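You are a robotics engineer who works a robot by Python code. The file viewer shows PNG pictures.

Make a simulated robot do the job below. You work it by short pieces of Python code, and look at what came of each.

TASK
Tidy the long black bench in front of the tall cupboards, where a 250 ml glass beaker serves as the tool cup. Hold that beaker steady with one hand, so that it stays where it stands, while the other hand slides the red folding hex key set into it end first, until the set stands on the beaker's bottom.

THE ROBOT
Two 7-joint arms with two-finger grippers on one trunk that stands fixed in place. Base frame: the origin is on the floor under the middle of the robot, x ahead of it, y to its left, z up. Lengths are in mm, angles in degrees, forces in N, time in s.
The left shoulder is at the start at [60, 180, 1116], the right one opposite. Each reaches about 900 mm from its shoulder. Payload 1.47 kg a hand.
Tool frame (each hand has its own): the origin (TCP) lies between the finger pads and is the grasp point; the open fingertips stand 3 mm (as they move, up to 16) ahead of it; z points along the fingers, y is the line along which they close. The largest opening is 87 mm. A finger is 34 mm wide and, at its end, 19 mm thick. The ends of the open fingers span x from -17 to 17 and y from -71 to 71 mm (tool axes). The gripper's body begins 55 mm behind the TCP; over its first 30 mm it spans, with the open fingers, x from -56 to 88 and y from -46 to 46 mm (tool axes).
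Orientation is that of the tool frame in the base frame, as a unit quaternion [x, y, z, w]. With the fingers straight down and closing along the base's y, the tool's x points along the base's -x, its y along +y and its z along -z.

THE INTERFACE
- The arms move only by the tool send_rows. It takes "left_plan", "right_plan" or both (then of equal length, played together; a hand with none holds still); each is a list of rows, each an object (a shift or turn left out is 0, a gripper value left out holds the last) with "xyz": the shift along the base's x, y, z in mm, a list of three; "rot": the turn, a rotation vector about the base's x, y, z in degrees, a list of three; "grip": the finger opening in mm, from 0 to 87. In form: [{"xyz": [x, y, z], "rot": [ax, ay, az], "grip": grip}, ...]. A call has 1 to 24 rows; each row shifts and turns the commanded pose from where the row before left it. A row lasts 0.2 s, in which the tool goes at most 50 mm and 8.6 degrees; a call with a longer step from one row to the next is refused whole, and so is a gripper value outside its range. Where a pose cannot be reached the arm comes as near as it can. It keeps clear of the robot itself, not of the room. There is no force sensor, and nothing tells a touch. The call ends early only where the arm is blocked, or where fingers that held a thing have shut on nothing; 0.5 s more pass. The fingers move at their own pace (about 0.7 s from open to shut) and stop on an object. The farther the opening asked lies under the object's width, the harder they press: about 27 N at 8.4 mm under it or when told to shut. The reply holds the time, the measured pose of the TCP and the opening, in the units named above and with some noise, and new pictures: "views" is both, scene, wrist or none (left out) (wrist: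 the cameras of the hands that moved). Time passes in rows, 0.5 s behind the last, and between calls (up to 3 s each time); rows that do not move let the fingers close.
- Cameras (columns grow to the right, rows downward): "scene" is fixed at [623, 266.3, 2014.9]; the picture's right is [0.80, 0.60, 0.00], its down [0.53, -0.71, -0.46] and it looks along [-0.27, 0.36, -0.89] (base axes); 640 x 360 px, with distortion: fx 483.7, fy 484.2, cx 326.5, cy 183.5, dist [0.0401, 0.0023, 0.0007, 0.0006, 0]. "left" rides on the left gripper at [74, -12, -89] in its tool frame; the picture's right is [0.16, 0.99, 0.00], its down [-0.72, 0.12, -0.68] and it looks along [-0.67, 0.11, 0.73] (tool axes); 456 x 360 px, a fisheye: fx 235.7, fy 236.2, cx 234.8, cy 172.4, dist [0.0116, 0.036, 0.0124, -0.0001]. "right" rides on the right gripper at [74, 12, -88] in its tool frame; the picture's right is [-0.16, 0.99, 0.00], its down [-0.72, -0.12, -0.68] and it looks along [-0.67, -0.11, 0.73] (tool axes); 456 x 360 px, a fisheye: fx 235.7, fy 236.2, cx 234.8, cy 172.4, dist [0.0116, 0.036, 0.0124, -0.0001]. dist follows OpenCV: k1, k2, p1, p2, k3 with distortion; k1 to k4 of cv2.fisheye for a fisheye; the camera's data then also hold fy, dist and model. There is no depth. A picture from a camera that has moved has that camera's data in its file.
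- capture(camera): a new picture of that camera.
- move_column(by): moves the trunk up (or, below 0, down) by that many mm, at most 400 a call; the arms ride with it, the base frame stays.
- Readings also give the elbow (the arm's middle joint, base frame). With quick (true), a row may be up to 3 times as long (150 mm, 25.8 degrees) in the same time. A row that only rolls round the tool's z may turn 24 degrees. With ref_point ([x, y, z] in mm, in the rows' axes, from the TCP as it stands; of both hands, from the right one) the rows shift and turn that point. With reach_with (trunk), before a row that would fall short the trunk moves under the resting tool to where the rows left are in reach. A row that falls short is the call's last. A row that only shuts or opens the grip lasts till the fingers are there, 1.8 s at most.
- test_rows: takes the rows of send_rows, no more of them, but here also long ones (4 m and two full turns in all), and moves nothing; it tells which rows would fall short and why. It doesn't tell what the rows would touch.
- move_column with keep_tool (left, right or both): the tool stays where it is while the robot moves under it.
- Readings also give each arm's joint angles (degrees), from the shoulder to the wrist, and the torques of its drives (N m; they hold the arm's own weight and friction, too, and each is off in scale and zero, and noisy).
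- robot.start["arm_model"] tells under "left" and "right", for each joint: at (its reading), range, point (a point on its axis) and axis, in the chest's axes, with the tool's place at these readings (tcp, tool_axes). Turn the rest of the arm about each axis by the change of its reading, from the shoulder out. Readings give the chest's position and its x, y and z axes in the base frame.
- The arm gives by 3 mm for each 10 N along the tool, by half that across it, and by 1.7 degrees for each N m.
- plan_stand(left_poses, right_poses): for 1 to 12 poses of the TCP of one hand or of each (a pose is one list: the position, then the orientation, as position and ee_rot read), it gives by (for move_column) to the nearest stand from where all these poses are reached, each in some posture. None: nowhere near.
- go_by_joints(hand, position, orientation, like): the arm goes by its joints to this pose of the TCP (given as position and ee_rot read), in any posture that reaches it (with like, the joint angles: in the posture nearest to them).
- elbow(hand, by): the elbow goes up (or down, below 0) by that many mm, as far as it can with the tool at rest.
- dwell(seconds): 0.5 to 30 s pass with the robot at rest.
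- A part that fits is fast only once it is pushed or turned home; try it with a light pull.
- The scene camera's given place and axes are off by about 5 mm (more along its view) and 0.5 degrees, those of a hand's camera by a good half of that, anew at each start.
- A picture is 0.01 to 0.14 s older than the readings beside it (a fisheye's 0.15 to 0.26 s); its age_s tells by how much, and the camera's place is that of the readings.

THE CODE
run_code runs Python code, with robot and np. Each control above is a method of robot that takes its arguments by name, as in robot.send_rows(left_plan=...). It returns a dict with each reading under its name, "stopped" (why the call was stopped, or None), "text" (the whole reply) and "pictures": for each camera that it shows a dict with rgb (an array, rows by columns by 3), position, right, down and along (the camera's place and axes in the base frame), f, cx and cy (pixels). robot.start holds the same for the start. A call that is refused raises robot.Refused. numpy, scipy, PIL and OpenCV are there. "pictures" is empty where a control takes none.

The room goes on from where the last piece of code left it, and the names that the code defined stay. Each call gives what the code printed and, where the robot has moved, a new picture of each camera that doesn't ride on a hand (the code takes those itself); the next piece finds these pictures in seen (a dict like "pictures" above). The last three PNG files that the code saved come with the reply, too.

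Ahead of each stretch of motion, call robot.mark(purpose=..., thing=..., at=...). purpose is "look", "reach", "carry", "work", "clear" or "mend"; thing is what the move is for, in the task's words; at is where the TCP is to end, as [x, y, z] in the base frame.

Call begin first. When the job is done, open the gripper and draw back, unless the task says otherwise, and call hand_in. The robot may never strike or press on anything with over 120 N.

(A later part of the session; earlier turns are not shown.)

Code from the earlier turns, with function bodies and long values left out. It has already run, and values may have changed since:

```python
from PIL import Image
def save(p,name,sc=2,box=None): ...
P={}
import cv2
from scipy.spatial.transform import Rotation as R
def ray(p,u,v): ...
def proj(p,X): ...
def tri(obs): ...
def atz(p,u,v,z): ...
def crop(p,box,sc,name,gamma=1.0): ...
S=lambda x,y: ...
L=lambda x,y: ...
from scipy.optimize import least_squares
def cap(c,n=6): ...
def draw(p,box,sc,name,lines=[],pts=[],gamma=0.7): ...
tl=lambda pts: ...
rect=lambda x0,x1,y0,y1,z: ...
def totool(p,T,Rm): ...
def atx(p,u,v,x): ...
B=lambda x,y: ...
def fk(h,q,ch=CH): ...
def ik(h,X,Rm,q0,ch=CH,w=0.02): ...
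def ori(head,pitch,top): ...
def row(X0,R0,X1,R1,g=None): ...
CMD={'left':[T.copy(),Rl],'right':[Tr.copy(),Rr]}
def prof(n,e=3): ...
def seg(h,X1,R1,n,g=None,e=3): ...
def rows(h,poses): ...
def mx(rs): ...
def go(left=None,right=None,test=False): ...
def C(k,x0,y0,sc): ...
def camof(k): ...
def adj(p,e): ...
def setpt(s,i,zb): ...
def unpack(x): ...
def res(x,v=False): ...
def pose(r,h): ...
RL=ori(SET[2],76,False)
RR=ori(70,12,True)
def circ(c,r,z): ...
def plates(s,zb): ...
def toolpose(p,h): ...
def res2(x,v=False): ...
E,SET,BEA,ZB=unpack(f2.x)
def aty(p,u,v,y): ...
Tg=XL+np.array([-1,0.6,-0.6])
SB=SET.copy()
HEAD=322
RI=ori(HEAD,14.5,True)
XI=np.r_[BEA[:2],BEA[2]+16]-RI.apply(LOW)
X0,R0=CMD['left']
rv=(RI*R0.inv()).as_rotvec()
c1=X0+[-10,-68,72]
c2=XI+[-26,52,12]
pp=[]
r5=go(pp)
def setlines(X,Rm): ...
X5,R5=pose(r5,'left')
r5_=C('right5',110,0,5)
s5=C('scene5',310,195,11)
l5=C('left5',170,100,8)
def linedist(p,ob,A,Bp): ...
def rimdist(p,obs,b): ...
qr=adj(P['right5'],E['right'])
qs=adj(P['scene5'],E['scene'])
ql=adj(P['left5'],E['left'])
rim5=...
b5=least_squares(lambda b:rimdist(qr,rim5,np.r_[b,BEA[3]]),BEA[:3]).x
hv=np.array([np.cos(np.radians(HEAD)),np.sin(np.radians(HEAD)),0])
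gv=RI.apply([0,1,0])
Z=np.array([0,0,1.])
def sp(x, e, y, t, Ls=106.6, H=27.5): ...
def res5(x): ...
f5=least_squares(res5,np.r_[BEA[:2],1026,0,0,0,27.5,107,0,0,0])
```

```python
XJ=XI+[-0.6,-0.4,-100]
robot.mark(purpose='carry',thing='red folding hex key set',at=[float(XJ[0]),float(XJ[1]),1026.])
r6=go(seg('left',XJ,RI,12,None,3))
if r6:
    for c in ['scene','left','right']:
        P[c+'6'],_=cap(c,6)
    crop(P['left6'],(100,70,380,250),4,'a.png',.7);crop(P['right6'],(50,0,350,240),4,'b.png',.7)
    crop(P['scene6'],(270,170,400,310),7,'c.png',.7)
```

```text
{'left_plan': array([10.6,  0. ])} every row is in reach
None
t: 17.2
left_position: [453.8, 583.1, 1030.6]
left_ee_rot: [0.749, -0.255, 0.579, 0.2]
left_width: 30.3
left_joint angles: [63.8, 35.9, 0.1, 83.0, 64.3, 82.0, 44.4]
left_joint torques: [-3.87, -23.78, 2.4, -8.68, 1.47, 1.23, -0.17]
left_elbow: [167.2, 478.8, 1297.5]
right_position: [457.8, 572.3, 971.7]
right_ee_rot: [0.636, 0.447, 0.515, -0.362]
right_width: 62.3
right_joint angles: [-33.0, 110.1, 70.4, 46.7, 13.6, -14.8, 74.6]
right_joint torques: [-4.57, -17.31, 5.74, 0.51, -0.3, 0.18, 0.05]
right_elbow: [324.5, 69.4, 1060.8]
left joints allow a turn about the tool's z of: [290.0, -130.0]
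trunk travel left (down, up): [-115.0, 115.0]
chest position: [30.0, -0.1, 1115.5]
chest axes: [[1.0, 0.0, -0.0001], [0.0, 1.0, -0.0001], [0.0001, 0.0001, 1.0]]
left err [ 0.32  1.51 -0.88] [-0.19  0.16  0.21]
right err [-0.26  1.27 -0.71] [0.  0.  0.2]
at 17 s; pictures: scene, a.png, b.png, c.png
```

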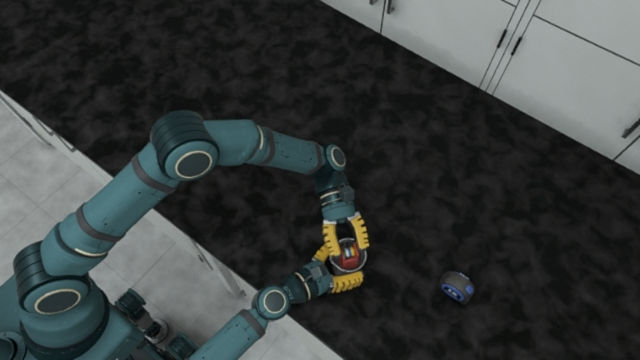

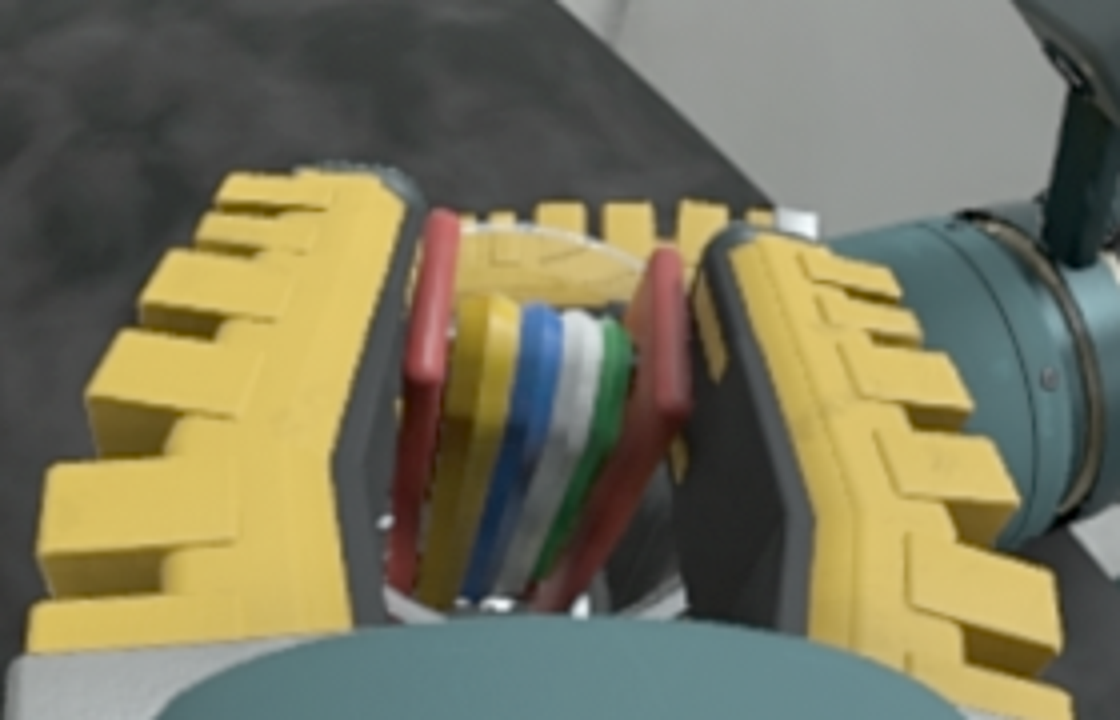

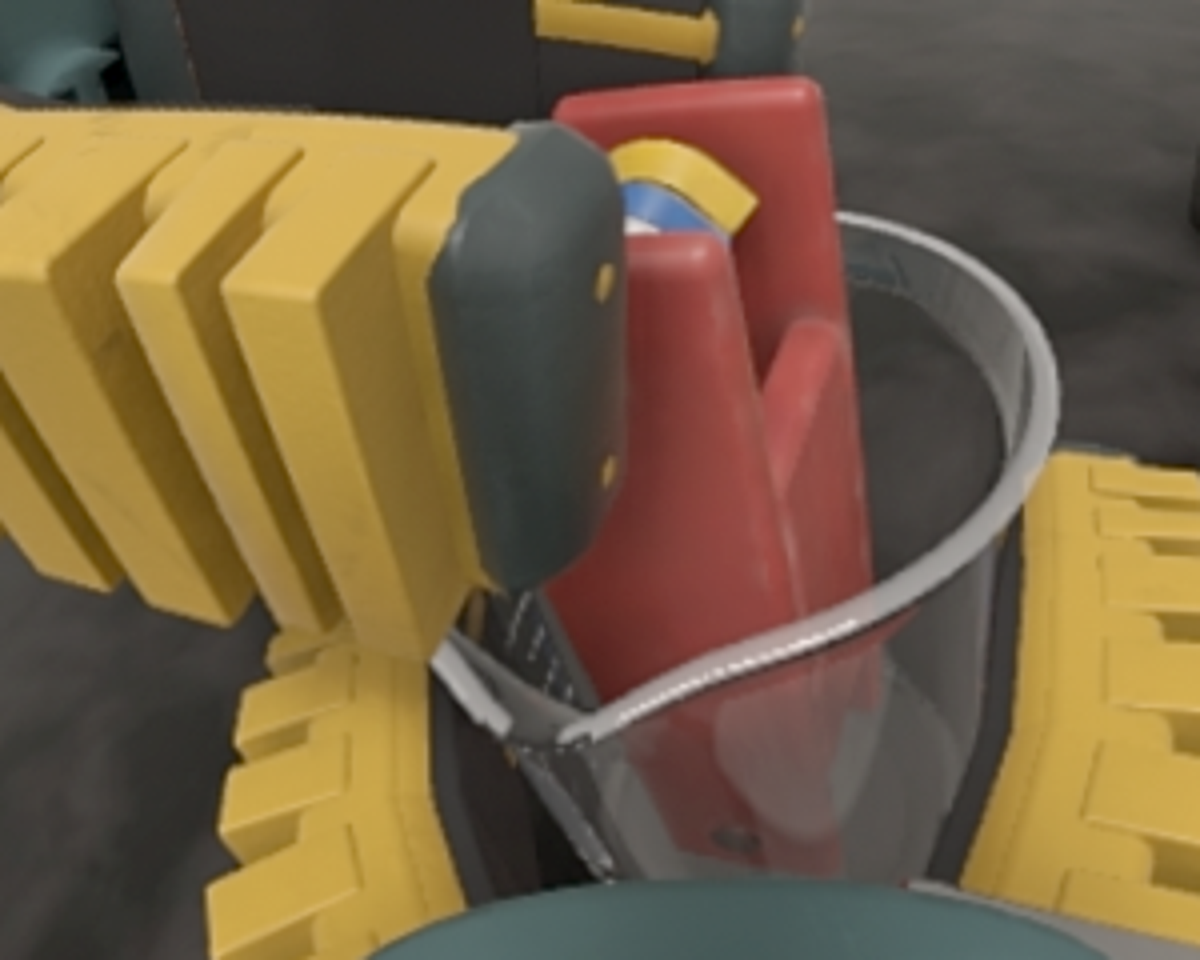

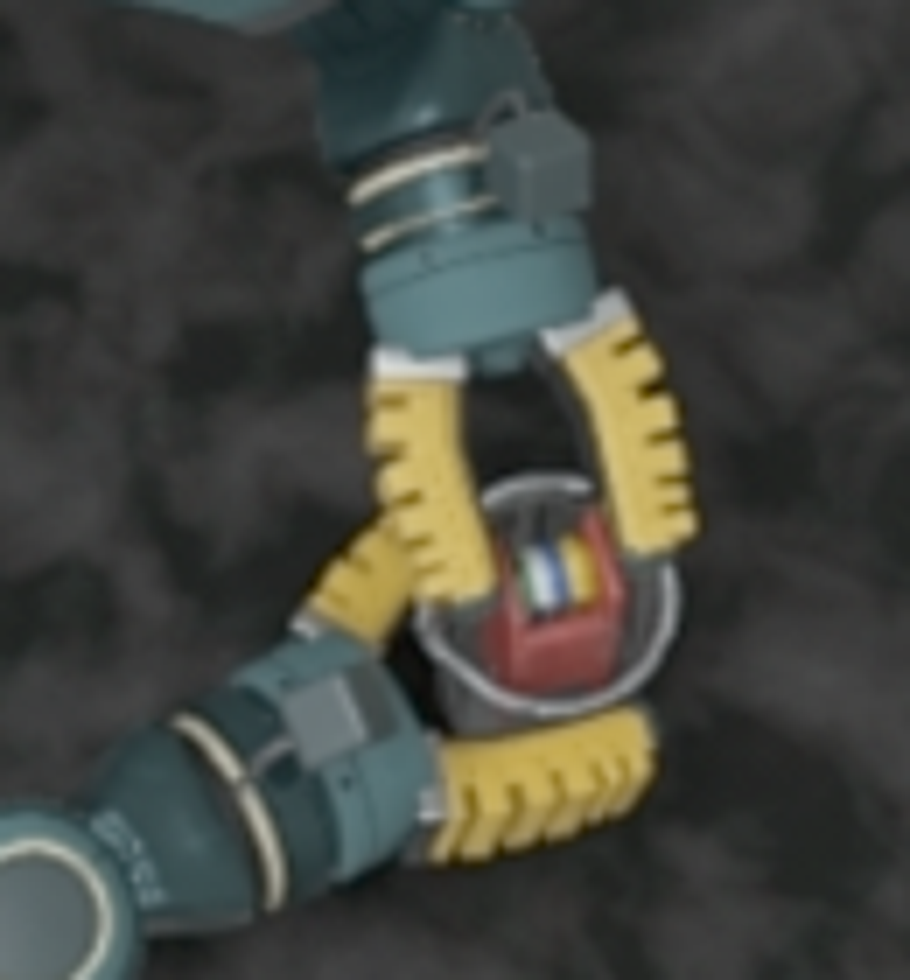

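```python
r6_=C('right6',50,0,4)
q6=dict(qr);q6['rgb']=P['right6']['rgb']   # the right hand has not moved
xt=RI.apply([1,0,0])
def edge(top,bot,w=34):
    return least_squares(lambda X:np.r_[proj(q6,X+xt*w)[0]-r6_(*top)[1:],proj(q6,X)[0]-r6_(*bot)[1:]],[435,550,1015])
for top,bot in [((320,298),(430,661)),((222,287),(360,648)),((176,283),(322,633)),((49,277),(228,628))]:
    g=edge(top,bot);d=g.x-b5;print(g.x,g.fun.round(1),'u,y,h',np.array([d@hv,d@gv,d[2]]))
H,Ls=f5.x[6:8]
def res6(x):
    S_=lambda e,y,t:sp(x,e,y,t,Ls,H);o=[]
    for q in [(600,92),(770,76)]:o.append(linedist(q6,r6_(*q),S_(0,-16.5,0),S_(0,-16.5,1)))
    for q in [(640,235),(690,232)]:o.append(linedist(q6,r6_(*q),S_(0,14.5,0),S_(0,14.5,1)))
    for q in [(826,120),(835,210),(858,420),(871,560)]:o.append(linedist(q6,r6_(*q),S_(0,-16.6,0),S_(1,-16.6,0)))
    for q in [(735,270),(756,370)]:o.append(linedist(q6,r6_(*q),S_(0,14.5,0),S_(1,14.5,0)))
    for q in [(550,595),(597,695),(675,838)]:o.append(linedist(q6,r6_(*q),S_(0,16.5,1),S_(1,16.5,1)))
    for q in [(700,855),(820,875)]:o.append(linedist(q6,r6_(*q),S_(1,17,0),S_(1,17,1)))
    return np.array(o)
f6=least_squares(res6,f5.x[:6]-[0,0,100,0,0,0]);print(f6.x,f6.fun.round(1),b5)
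crop(P['right6'],(180,140,310,230),8,'a.png',.6)
# the same rim as the left camera sees it
l6=C('left6',100,70,4);ql6=adj(P['left6'],E['left'])
rl=[l6(*q) for q in [(470,227),(520,226),(580,240),(630,265),(392,600),(430,617),(640,612),(680,597)]]
g=least_squares(lambda b:rimdist(ql6,rl,np.r_[b,BEA[3]]),b5);print(g.x,g.fun.round(1),toolpose(P['left6'],'left')[0])
```

```text
[ 429.49  550.1  1010.94] [-0.2  0.1  0.3 -0.1] u,y,h [-6.39 40.34  4.11]
[ 424.64  552.73 1012.85] [-0.4  0.1  0.6 -0.3] u,y,h [-11.82  41.25   6.02]
[ 421.63  555.98 1013.13] [-0.5  0.2  0.7 -0.3] u,y,h [-16.2   40.54   6.29]
[ 414.75  557.91 1016.39] [-0.9  0.5  1.3 -0.8] u,y,h [-22.81  43.26   9.55]
[460.08 576.82 927.03   0.32  -0.66   0.75] [-0.   0.3 -0.2  0.1 -0.4  0.1  0.2  0.3  0.2 -0.  -0.5  0.3 -0.3 -0.4
  0.1] [ 459.36  577.95 1006.84]
[ 461.42  576.89 1005.19] [ 0.2  0.4 -0.  -0.8  0.2 -0.3 -0.9  1.1] [ 453.32  583.25 1032.19]
at 17 s; pictures: a.png
```

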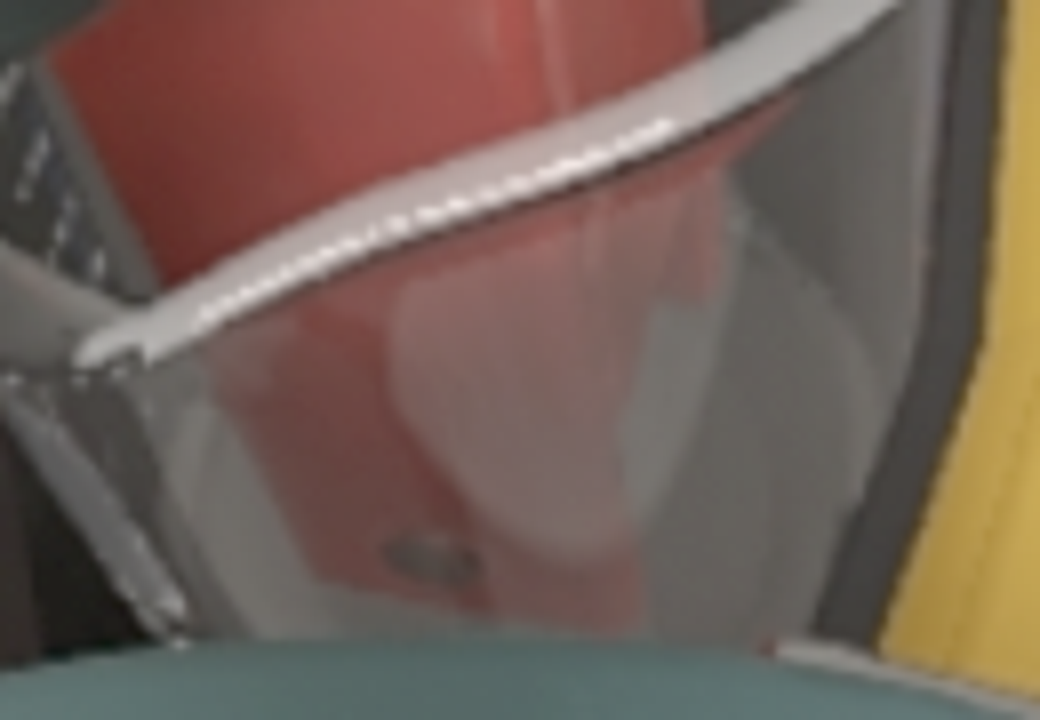

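```python
crop(P['left6'],(260,110,360,200),11,'a.png',1.6)
crop(P['left6'],(180,105,300,235),8,'b.png',.8)
crop(P['left6'],(110,100,210,190),11,'c.png',1.6)
```

```text
at 17 s; pictures: a.png, b.png, c.png
```

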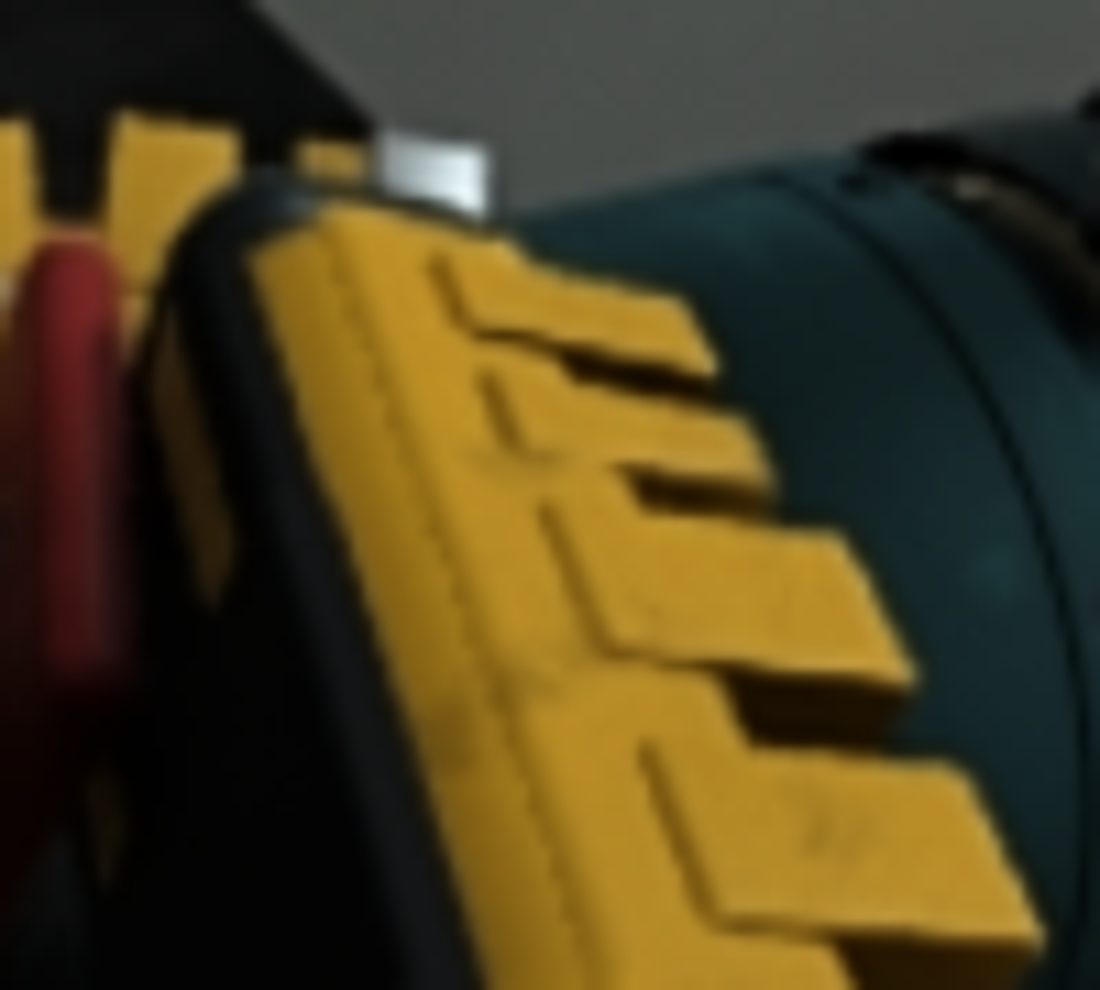

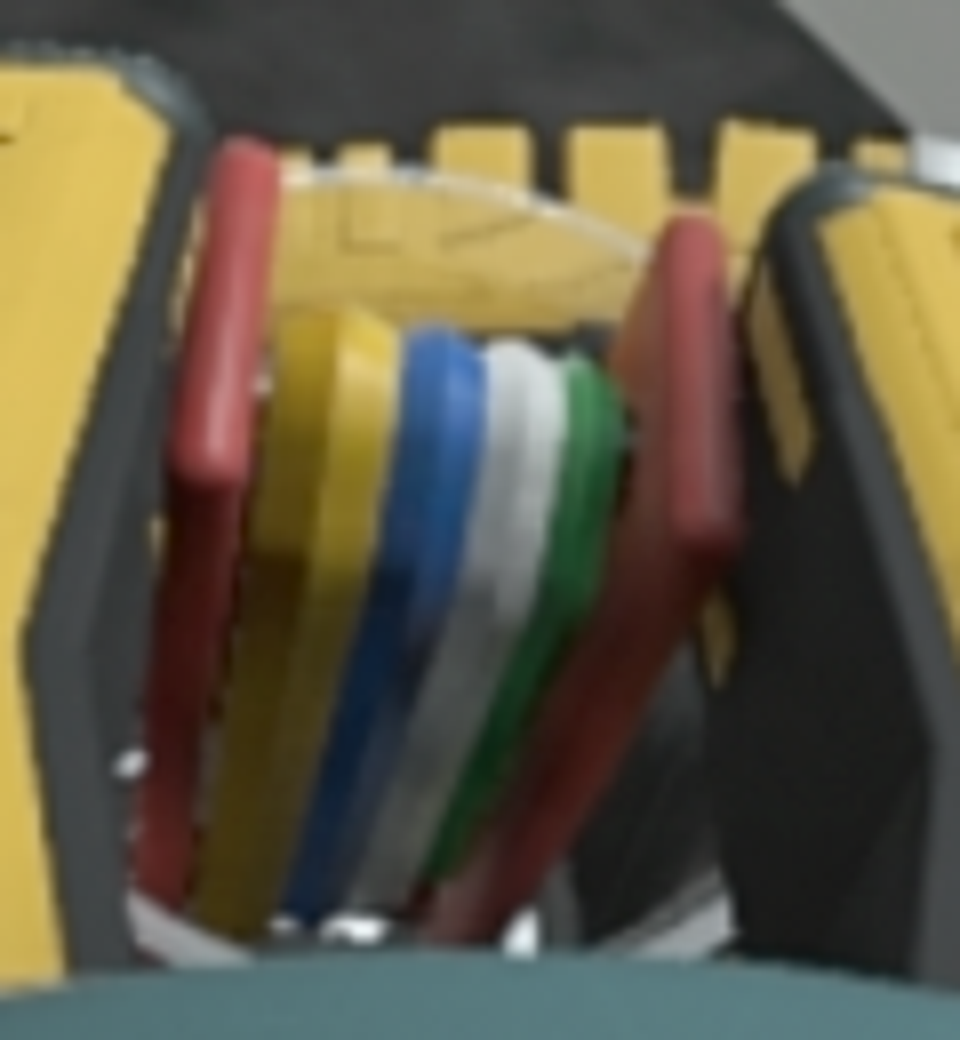

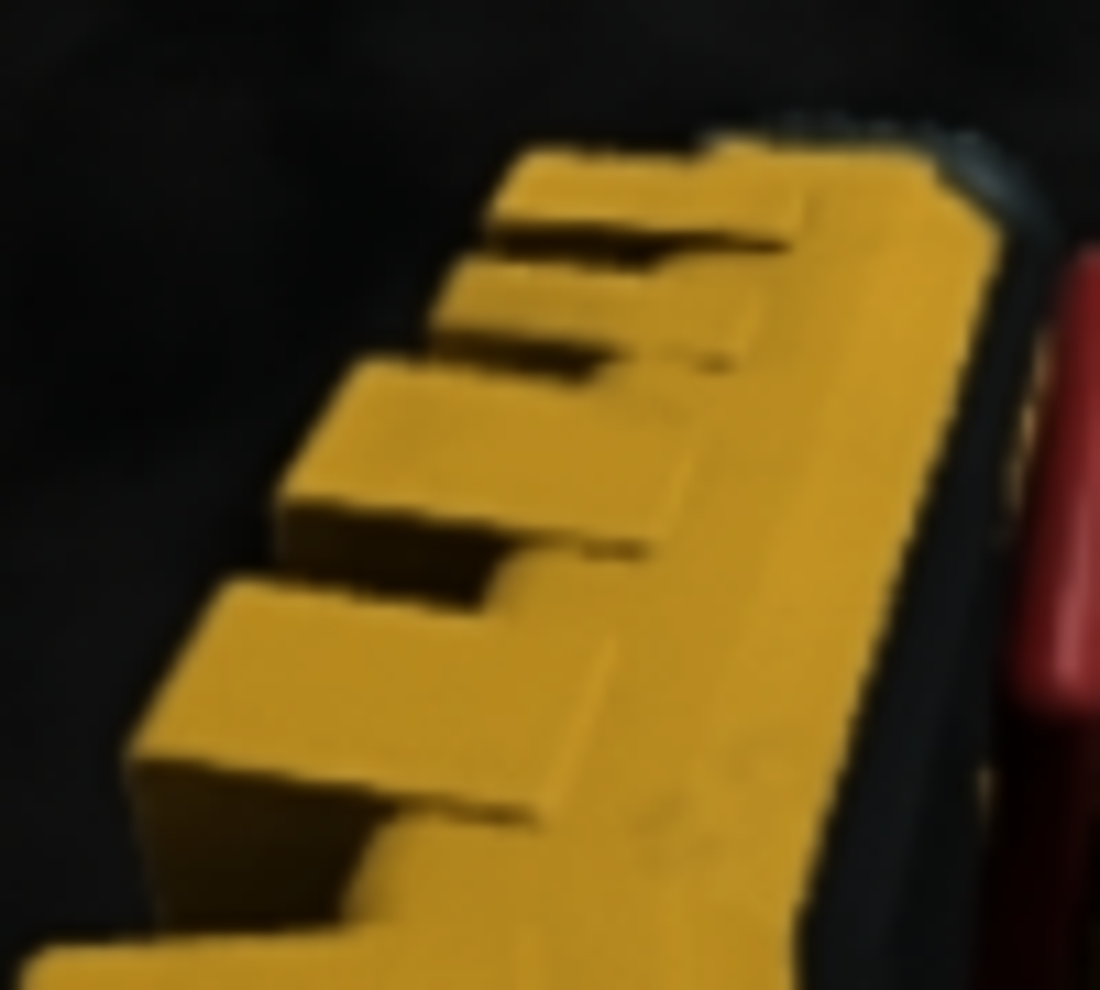

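```python
la=C('left6',260,110,11);lb=C('left6',180,105,8);lc=C('left6',110,100,11)
m6=[(la(685,298),r6_(320,298)),(la(720,370),r6_(222,287)),(la(750,420),r6_(176,283)),(la(777,485),r6_(118,274)),(la(843,535),r6_(49,277)),(la(445,257),r6_(432,160)),(la(495,370),r6_(300,150)),(la(553,500),r6_(185,143)),
 (lb(724,120),r6_(1201,745))][:-1]
rl=[lb(*q) for q in [(300,178),(380,173),(460,184),(540,206),(630,250),(140,922),(200,950),(660,948),(720,915)]]
def resj(x,v=False):
    q=adj(ql6,x[:6]);o=list(np.array(rimdist(q,rl,np.r_[b5,BEA[3]]))/.6)
    for a,b in m6:
        X,_=tri([(q,*a[1:]),(q6,*b[1:])]);o+=list((proj(q,X)[0]-a[1:])/.4)
        if v:d=X-b5;print(np.array([d@hv,d@gv,d[2]]))
    S_=lambda e,y,t:sp(x[6:12],e,y,t,Ls-.5,H-1)
    for (e,y,t),u in [((0,-15.6,0),(250,140)),((0,-15.6,1),(208,475)),((0,15.6,0),(693,210)),((0,15.6,1),(706,538))]:o+=list((proj(q,S_(e,y,t))[0]-lb(*u)[1:])/.6)
    return np.r_[o,res6(x[6:12])/.5,x[:6]/[2,2,2,.3,.3,.3]]
fj=least_squares(resj,np.r_[np.zeros(6),f6.x]);print(fj.x,fj.fun.round(1));resj(fj.x,True)
q=adj(ql6,fj.x[:6]);Xt,_=tri([(q,*m6[0][0][1:]),(q6,*m6[0][1][1:])])
g=least_squares(lambda w:proj(q6,Xt-xt*w[0])[0]-r6_(430,661)[1:],[34]);print('rib width',g.x,g.fun,'gap to rim line',(Xt-xt*g.x[0])[2]-b5[2],'set below rim',b5[2]-fj.x[8])
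```

```text
[  0.19   0.32  -1.07  -0.2    0.08  -0.38 459.95 577.37 926.44  -0.02
  -0.33   0.32] [-0.7 -0.  -0.2 -0.2 -0.6 -0.6 -1.4 -1.1 -0.3 -0.2 -0.2  0.4  0.3 -0.7
 -0.5 -0.9 -0.6 -1.3 -0.7 -0.3 -0.4  0.   0.  -0.1 -0.1  0.6  1.5  0.
 -0.9  0.6  0.5  1.1 -0.7  1.1  2.1 -1.3 -0.8 -0.7  0.3  0.2  0.1  0.2
 -0.5  0.2  1.3 -1.  -1.4 -0.1  0.1  0.2 -0.5 -0.7  0.3 -1.3]
[ 4.28 42.32 38.22]
[-1.42 42.46 39.69]
[-4.62 42.78 40.4 ]
[-9.05 42.64 41.46]
[-12.48  44.34  42.99]
[ 3.36 29.31 38.85]
[-5.18 29.7  41.14]
[-13.75  30.11  43.48]
rib width [31.86] [ 0.32 -0.11] gap to rim line 7.371012194316108 set below rim 80.39585193514927
at 17 s; pictures: none, as the robot has not moved
```

```python
XK=XJ+[0,0,-6.0]
robot.mark(purpose='carry',thing='red folding hex key set',at=[float(v) for v in XK])
r7=go([(XJ+[0,0,-d],RI,None) for d in (2.2,4.0,5.2,6.0)])
if r7:
    for c in ['scene','left','right']:
        P[c+'7'],_=cap(c,6)
    crop(P['left7'],(180,105,300,235),8,'a.png',.8);crop(P['right7'],(50,0,350,240),4,'b.png',.7)
    def flow(a,b,pts):
        g=lambda p:cv2.cvtColor(p['rgb'],cv2.COLOR_RGB2GRAY)
        p0=np.array([q[1:] for q in pts],np.float32)[:,None];p1,st,er=cv2.calcOpticalFlowPyrLK(g(a),g(b),p0,None,winSize=(15,15),maxLevel=3)
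        return (p1-p0)[:,0]
    print('set in left',flow(P['left6'],P['left7'],[lb(208,475),lb(706,538),lb(500,345),lb(340,315)]))
    print('rim in right',flow(P['right6'],P['right7'],[r6_(575,740),r6_(1040,390),r6_(740,665)]))
```

```text
{'left_plan': array([2.2, 0. ])} every row is in reach
None
t: 18.1
left_position: [453.5, 583.6, 1027.0]
left_ee_rot: [0.748, -0.257, 0.578, 0.201]
left_width: 30.3
left_joint angles: [63.9, 36.4, 0.1, 82.8, 64.4, 82.0, 44.0]
left_joint torques: [-3.34, -20.37, 1.31, -6.92, 0.61, 0.01, -0.15]
left_elbow: [167.3, 480.6, 1297.5]
right_position: [457.6, 572.3, 971.6]
right_ee_rot: [0.635, 0.447, 0.516, -0.361]
right_width: 62.0
right_joint angles: [-33.1, 110.1, 70.4, 46.5, 13.5, -14.7, 74.5]
right_joint torques: [-4.81, -17.64, 5.6, 0.4, -0.31, 0.34, 0.16]
right_elbow: [321.8, 67.9, 1060.6]
left joints allow a turn about the tool's z of: [290.0, -130.0]
trunk travel left (down, up): [-115.0, 115.0]
chest position: [29.8, -0.4, 1115.6]
chest axes: [[1.0, 0.0, 0.0001], [0.0, 1.0, 0.0002], [-0.0001, -0.0002, 1.0]]
left err [0.02 2.01 1.52] [-0.14  0.16 -0.08]
right err [-0.46  1.27 -0.81] [ 0.02 -0.18  0.15]
set in left [[ 0.01  0.13]
 [ 0.11  0.2 ]
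 [-0.5  -0.77]
 [-0.3  -0.15]]
rim in right [[-0.02 -0.03]
 [ 0.   -0.01]
 [ 0.03 -0.03]]
at 18 s; pictures: scene, a.png, b.png
```

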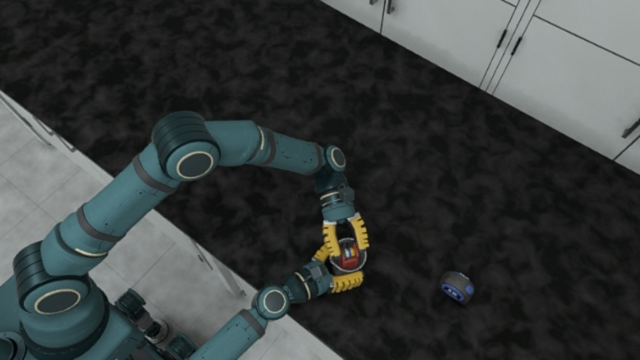

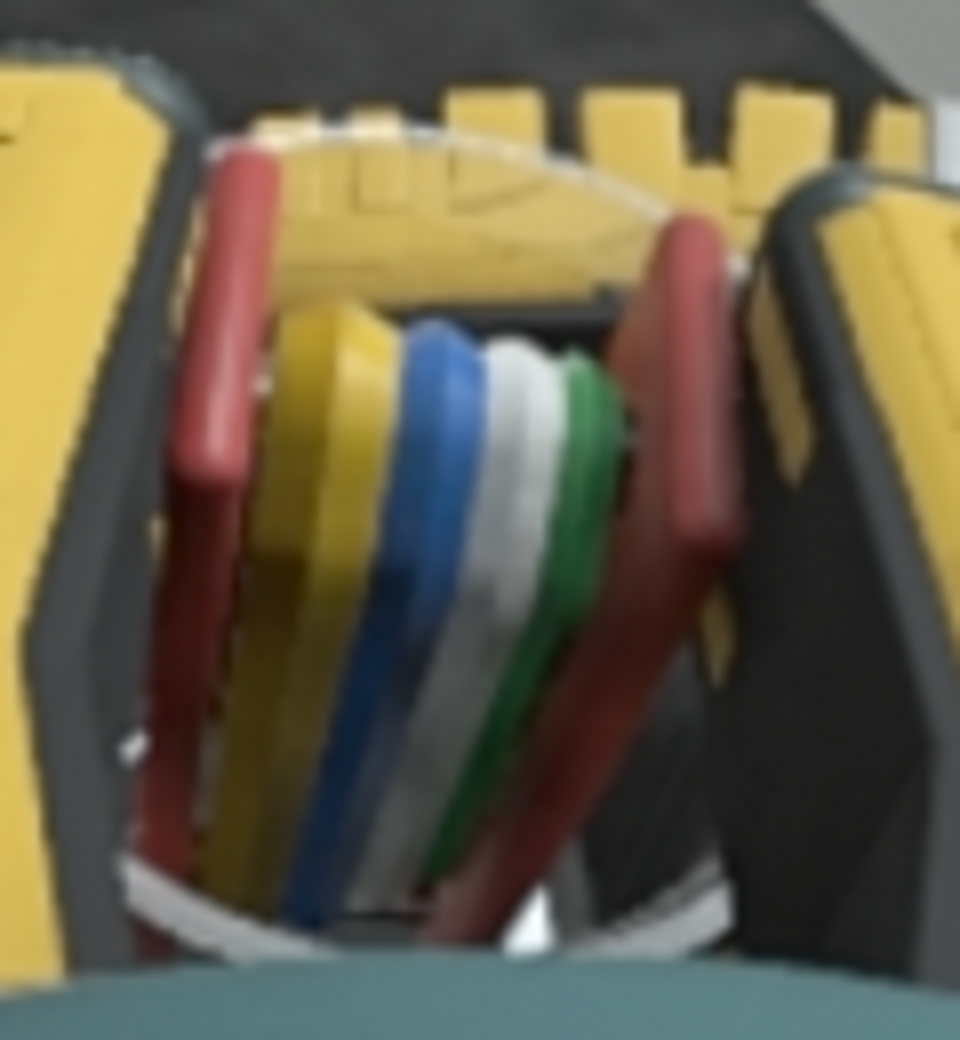

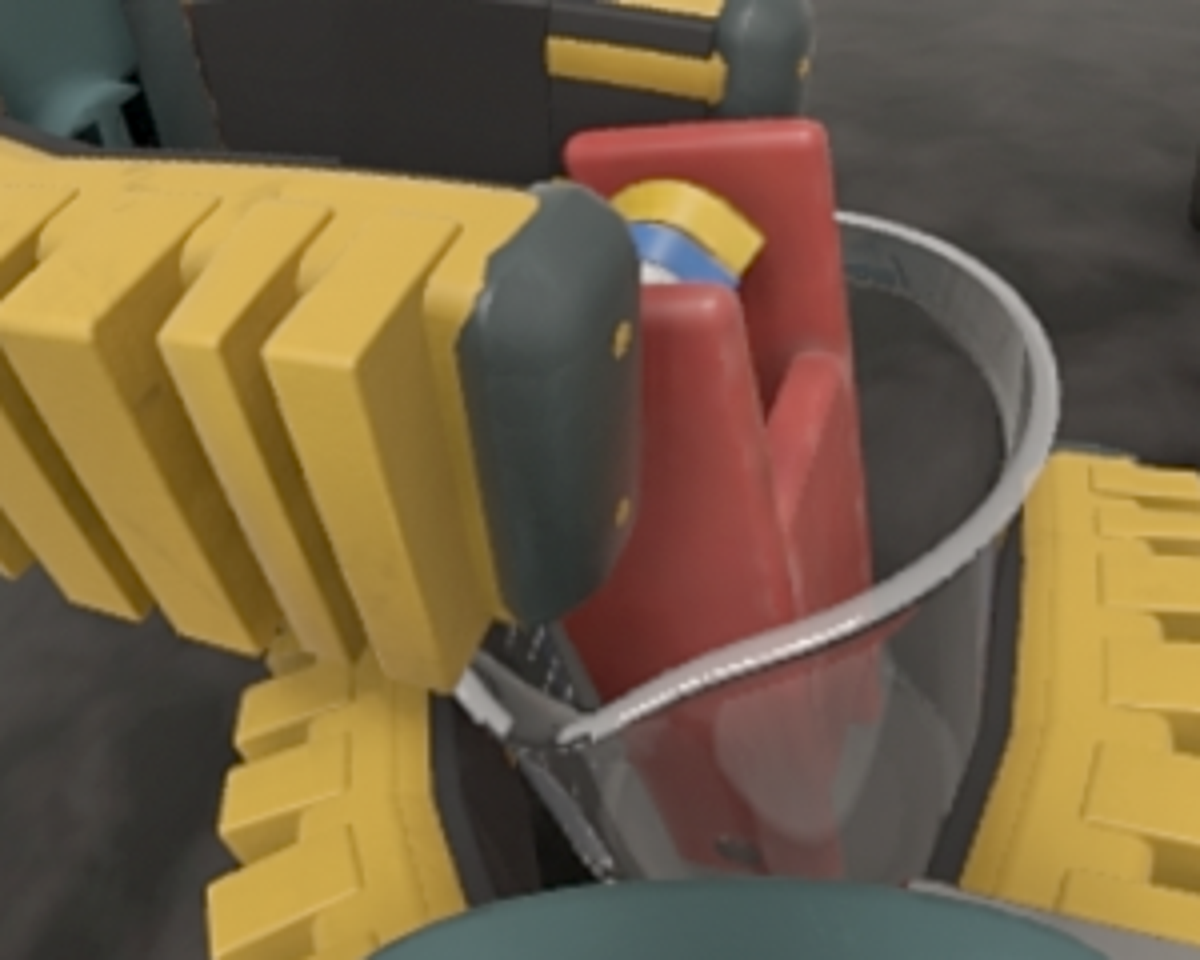

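```python
XM=XK+[0,0,1.8]
pp=[(XK+[0,0,1.0],RI,27),(XM,RI,34),(XM,RI,42),(XM,RI,50),(XM,RI,50)]
XE=XM-75*hv+[0,0,75]
for s in prof(9,3):pp.append((XM+(XE-XM)*s,RI,50 if s<.45 else 87))
robot.mark(purpose='clear',thing='red folding hex key set',at=[float(v) for v in XE])
r8=go(pp)
if r8:
    for c in ['scene','left','right']:
        P[c+'8'],_=cap(c,6)
    save(P['left8'],'a.png',2);crop(P['right8'],(50,0,350,240),4,'b.png',.7)
    print('set in right',flow(P['right7'],P['right8'],[r6_(815,128),r6_(725,292),r6_(755,240),r6_(815,358)]))
    print('rim in right',flow(P['right6'],P['right8'],[r6_(575,740),r6_(1040,390),r6_(740,665)]))
```

```text
{'left_plan': array([16.6,  0. ])} every row is in reach
None
t: 21.7
left_position: [394.4, 627.3, 1101.3]
left_ee_rot: [0.748, -0.256, 0.579, 0.2]
left_width: 87.0
left_joint angles: [69.1, 30.9, -1.7, 77.2, 62.3, 92.9, 50.9]
left_joint torques: [-2.81, -23.22, 1.46, -9.16, 1.25, 0.91, -0.03]
left_elbow: [135.4, 471.2, 1318.4]
right_position: [457.7, 572.3, 971.7]
right_ee_rot: [0.637, 0.446, 0.516, -0.36]
right_width: 62.0
right_joint angles: [-33.0, 110.1, 70.4, 46.6, 13.5, -14.8, 74.6]
right_joint torques: [-4.72, -17.58, 5.62, 0.57, -0.34, 0.25, 0.09]
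right_elbow: [324.7, 68.0, 1057.4]
left joints allow a turn about the tool's z of: [230.0, -120.0]
trunk travel left (down, up): [-115.0, 115.0]
chest position: [29.9, -0.2, 1115.5]
chest axes: [[1.0, 0.0, 0.0], [0.0, 1.0, 0.0], [0.0, 0.0, 1.0]]
left err [ 0.02 -0.47 -0.98] [-0.15  0.07  0.09]
right err [-0.36  1.27 -0.71] [-0.08 -0.07 -0.08]
set in right [[-2.13 -0.14]
 [-0.2  -1.46]
 [-1.35 -0.16]
 [-1.69 -0.77]]
rim in right [[ 0.25 -0.96]
 [-0.33 -1.17]
 [-6.22  1.3 ]]
at 22 s; pictures: scene, a.png, b.png
```

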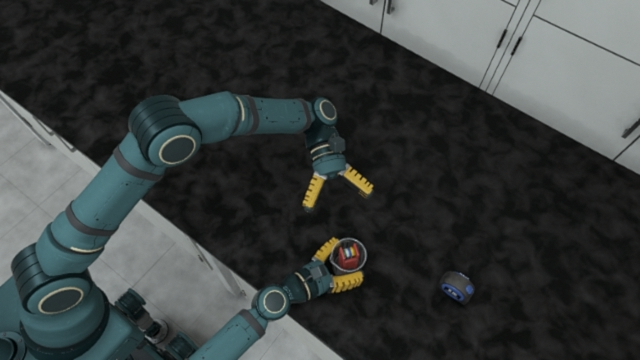

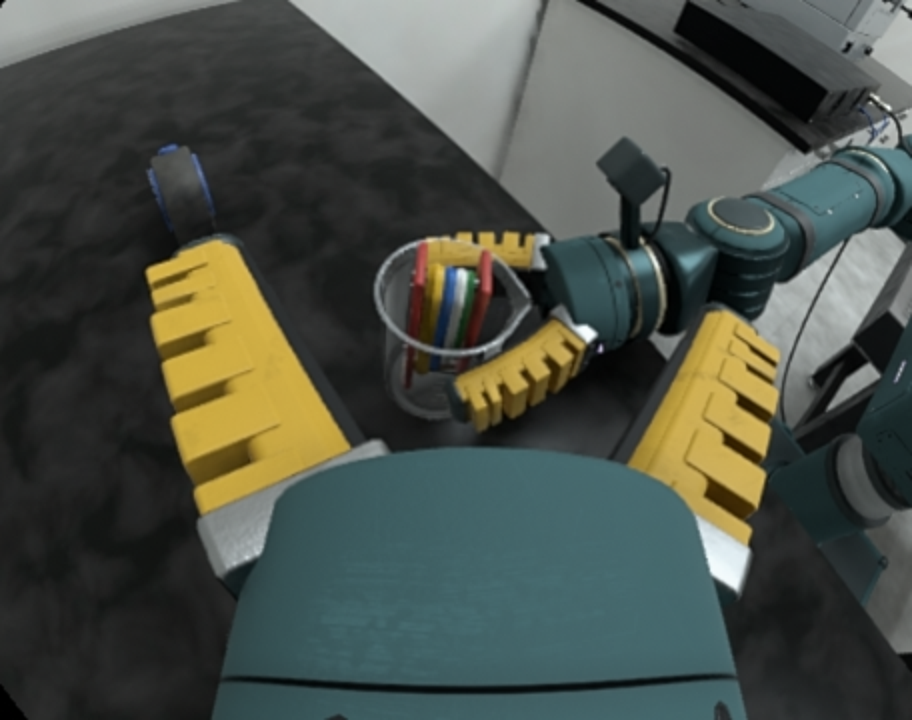

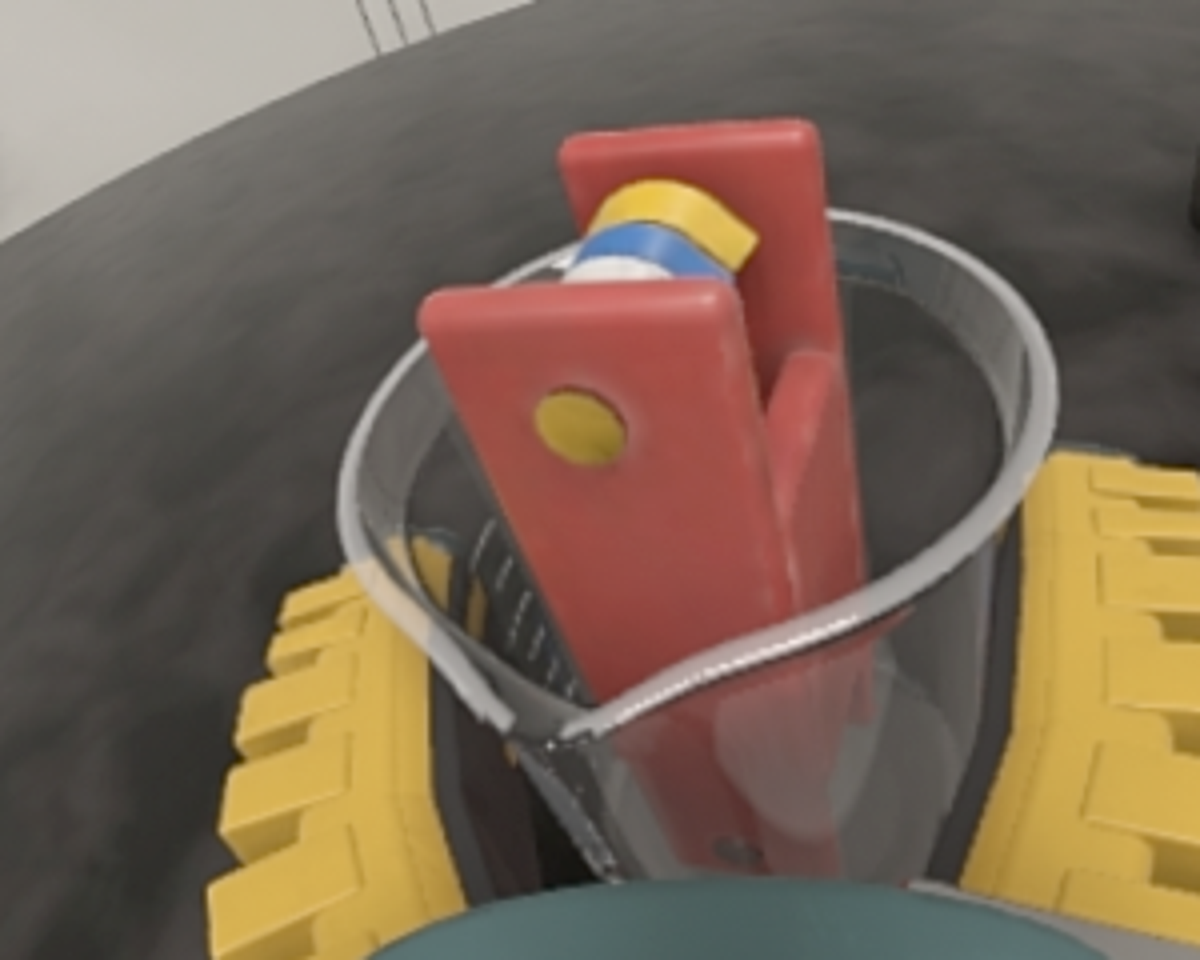

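```python
XR0=CMD['right'][0];XRE=XR0-110*RR.apply([0,0,1])+[0,0,25]
pp=[(XR0,RR,g) for g in (64,72,87,87)]
for s in prof(8,3):pp.append((XR0-110*s*RR.apply([0,0,1])+[0,0,25*s*s],RR,87))
robot.mark(purpose='clear',thing='250 ml glass beaker',at=[float(v) for v in XRE])
r9=go(right=pp)
if r9:
    for c in ['scene','left','right']:
        P[c+'9'],_=cap(c,4)
    draw(adj(P['left9'],E['left']),(160,95,300,230),6,'a.png',[circ(BEA,BEA[3],BEA[2]),circ(BEA,BEA[4],ZB)])
    save(P['right9'],'b.png',2)
    a=np.hstack([P[k]['rgb'][220:320,310:490] for k in ('scene0','scene9')]);Image.fromarray(((a/255.)**.7*255).astype(np.uint8)).resize((1440,400),Image.BICUBIC).save('c.png')
```

```text
{'right_plan': array([22.2,  0. ])} every row is in reach
None
t: 25.3
left_position: [394.5, 627.3, 1101.1]
left_ee_rot: [0.748, -0.257, 0.579, 0.2]
left_width: 87.0
left_joint angles: [69.1, 31.0, -1.7, 77.1, 62.3, 92.9, 50.9]
left_joint torques: [-2.58, -23.6, 1.21, -9.03, 1.26, 0.85, -0.12]
left_elbow: [136.2, 472.9, 1319.0]
right_position: [420.4, 471.1, 1020.0]
right_ee_rot: [0.636, 0.446, 0.516, -0.36]
right_width: 87.2
right_joint angles: [-13.3, 102.0, 69.3, 86.5, 12.6, -34.5, 74.6]
right_joint torques: [-5.25, -14.01, 7.67, 0.67, -0.56, 0.27, 0.03]
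right_elbow: [398.1, -39.3, 1072.6]
right joints allow a turn about the tool's z of: [120.0, -300.0]
trunk travel left (down, up): [-115.0, 115.0]
chest position: [29.9, -0.3, 1115.5]
chest axes: [[1.0, 0.0, 0.0], [0.0, 1.0, 0.0001], [0.0, -0.0001, 1.0]]
left err [ 0.12 -0.47 -1.18] [-0.08  0.04  0.01]
right err [-0.86  1.17 -0.28] [-0.03 -0.13 -0.03]
at 25 s; pictures: scene, a.png, b.png, c.png
```

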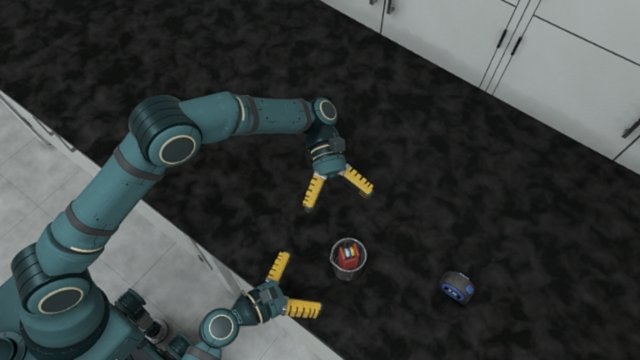

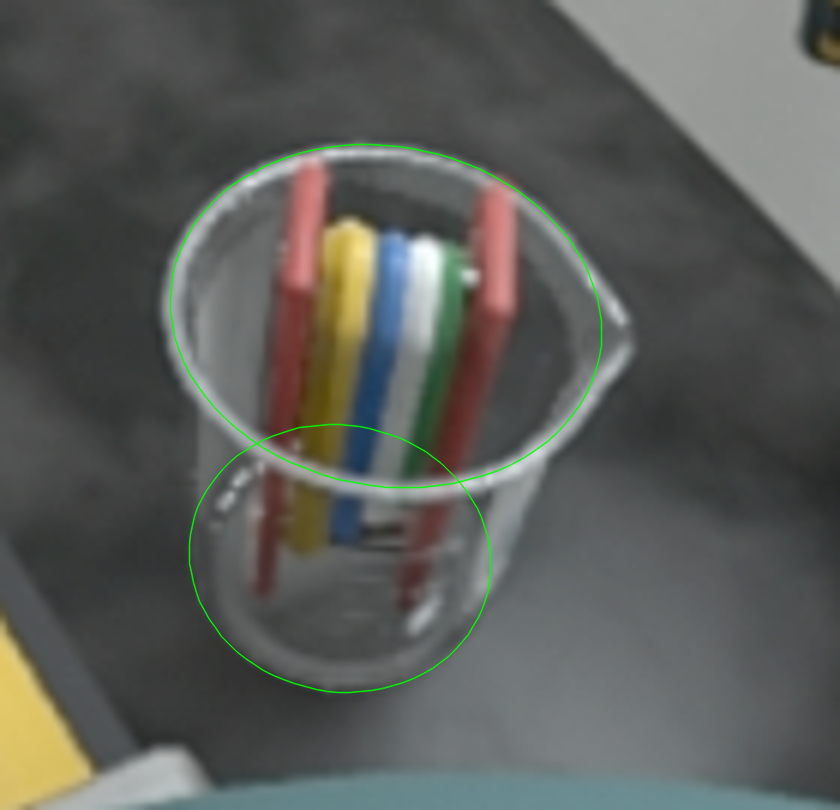

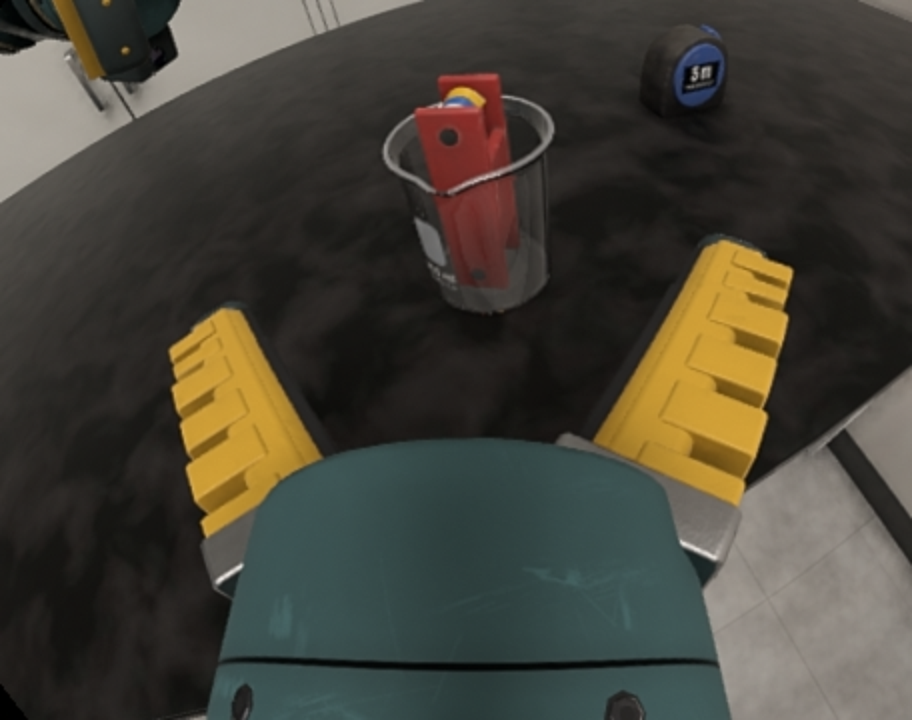

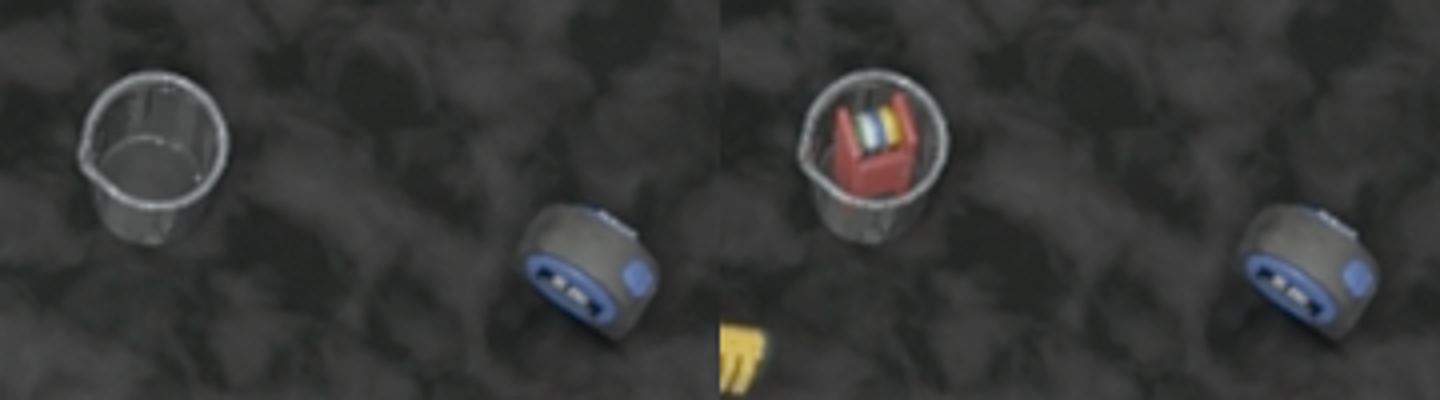

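Request:
hand_in()

```text
Handed in.
```

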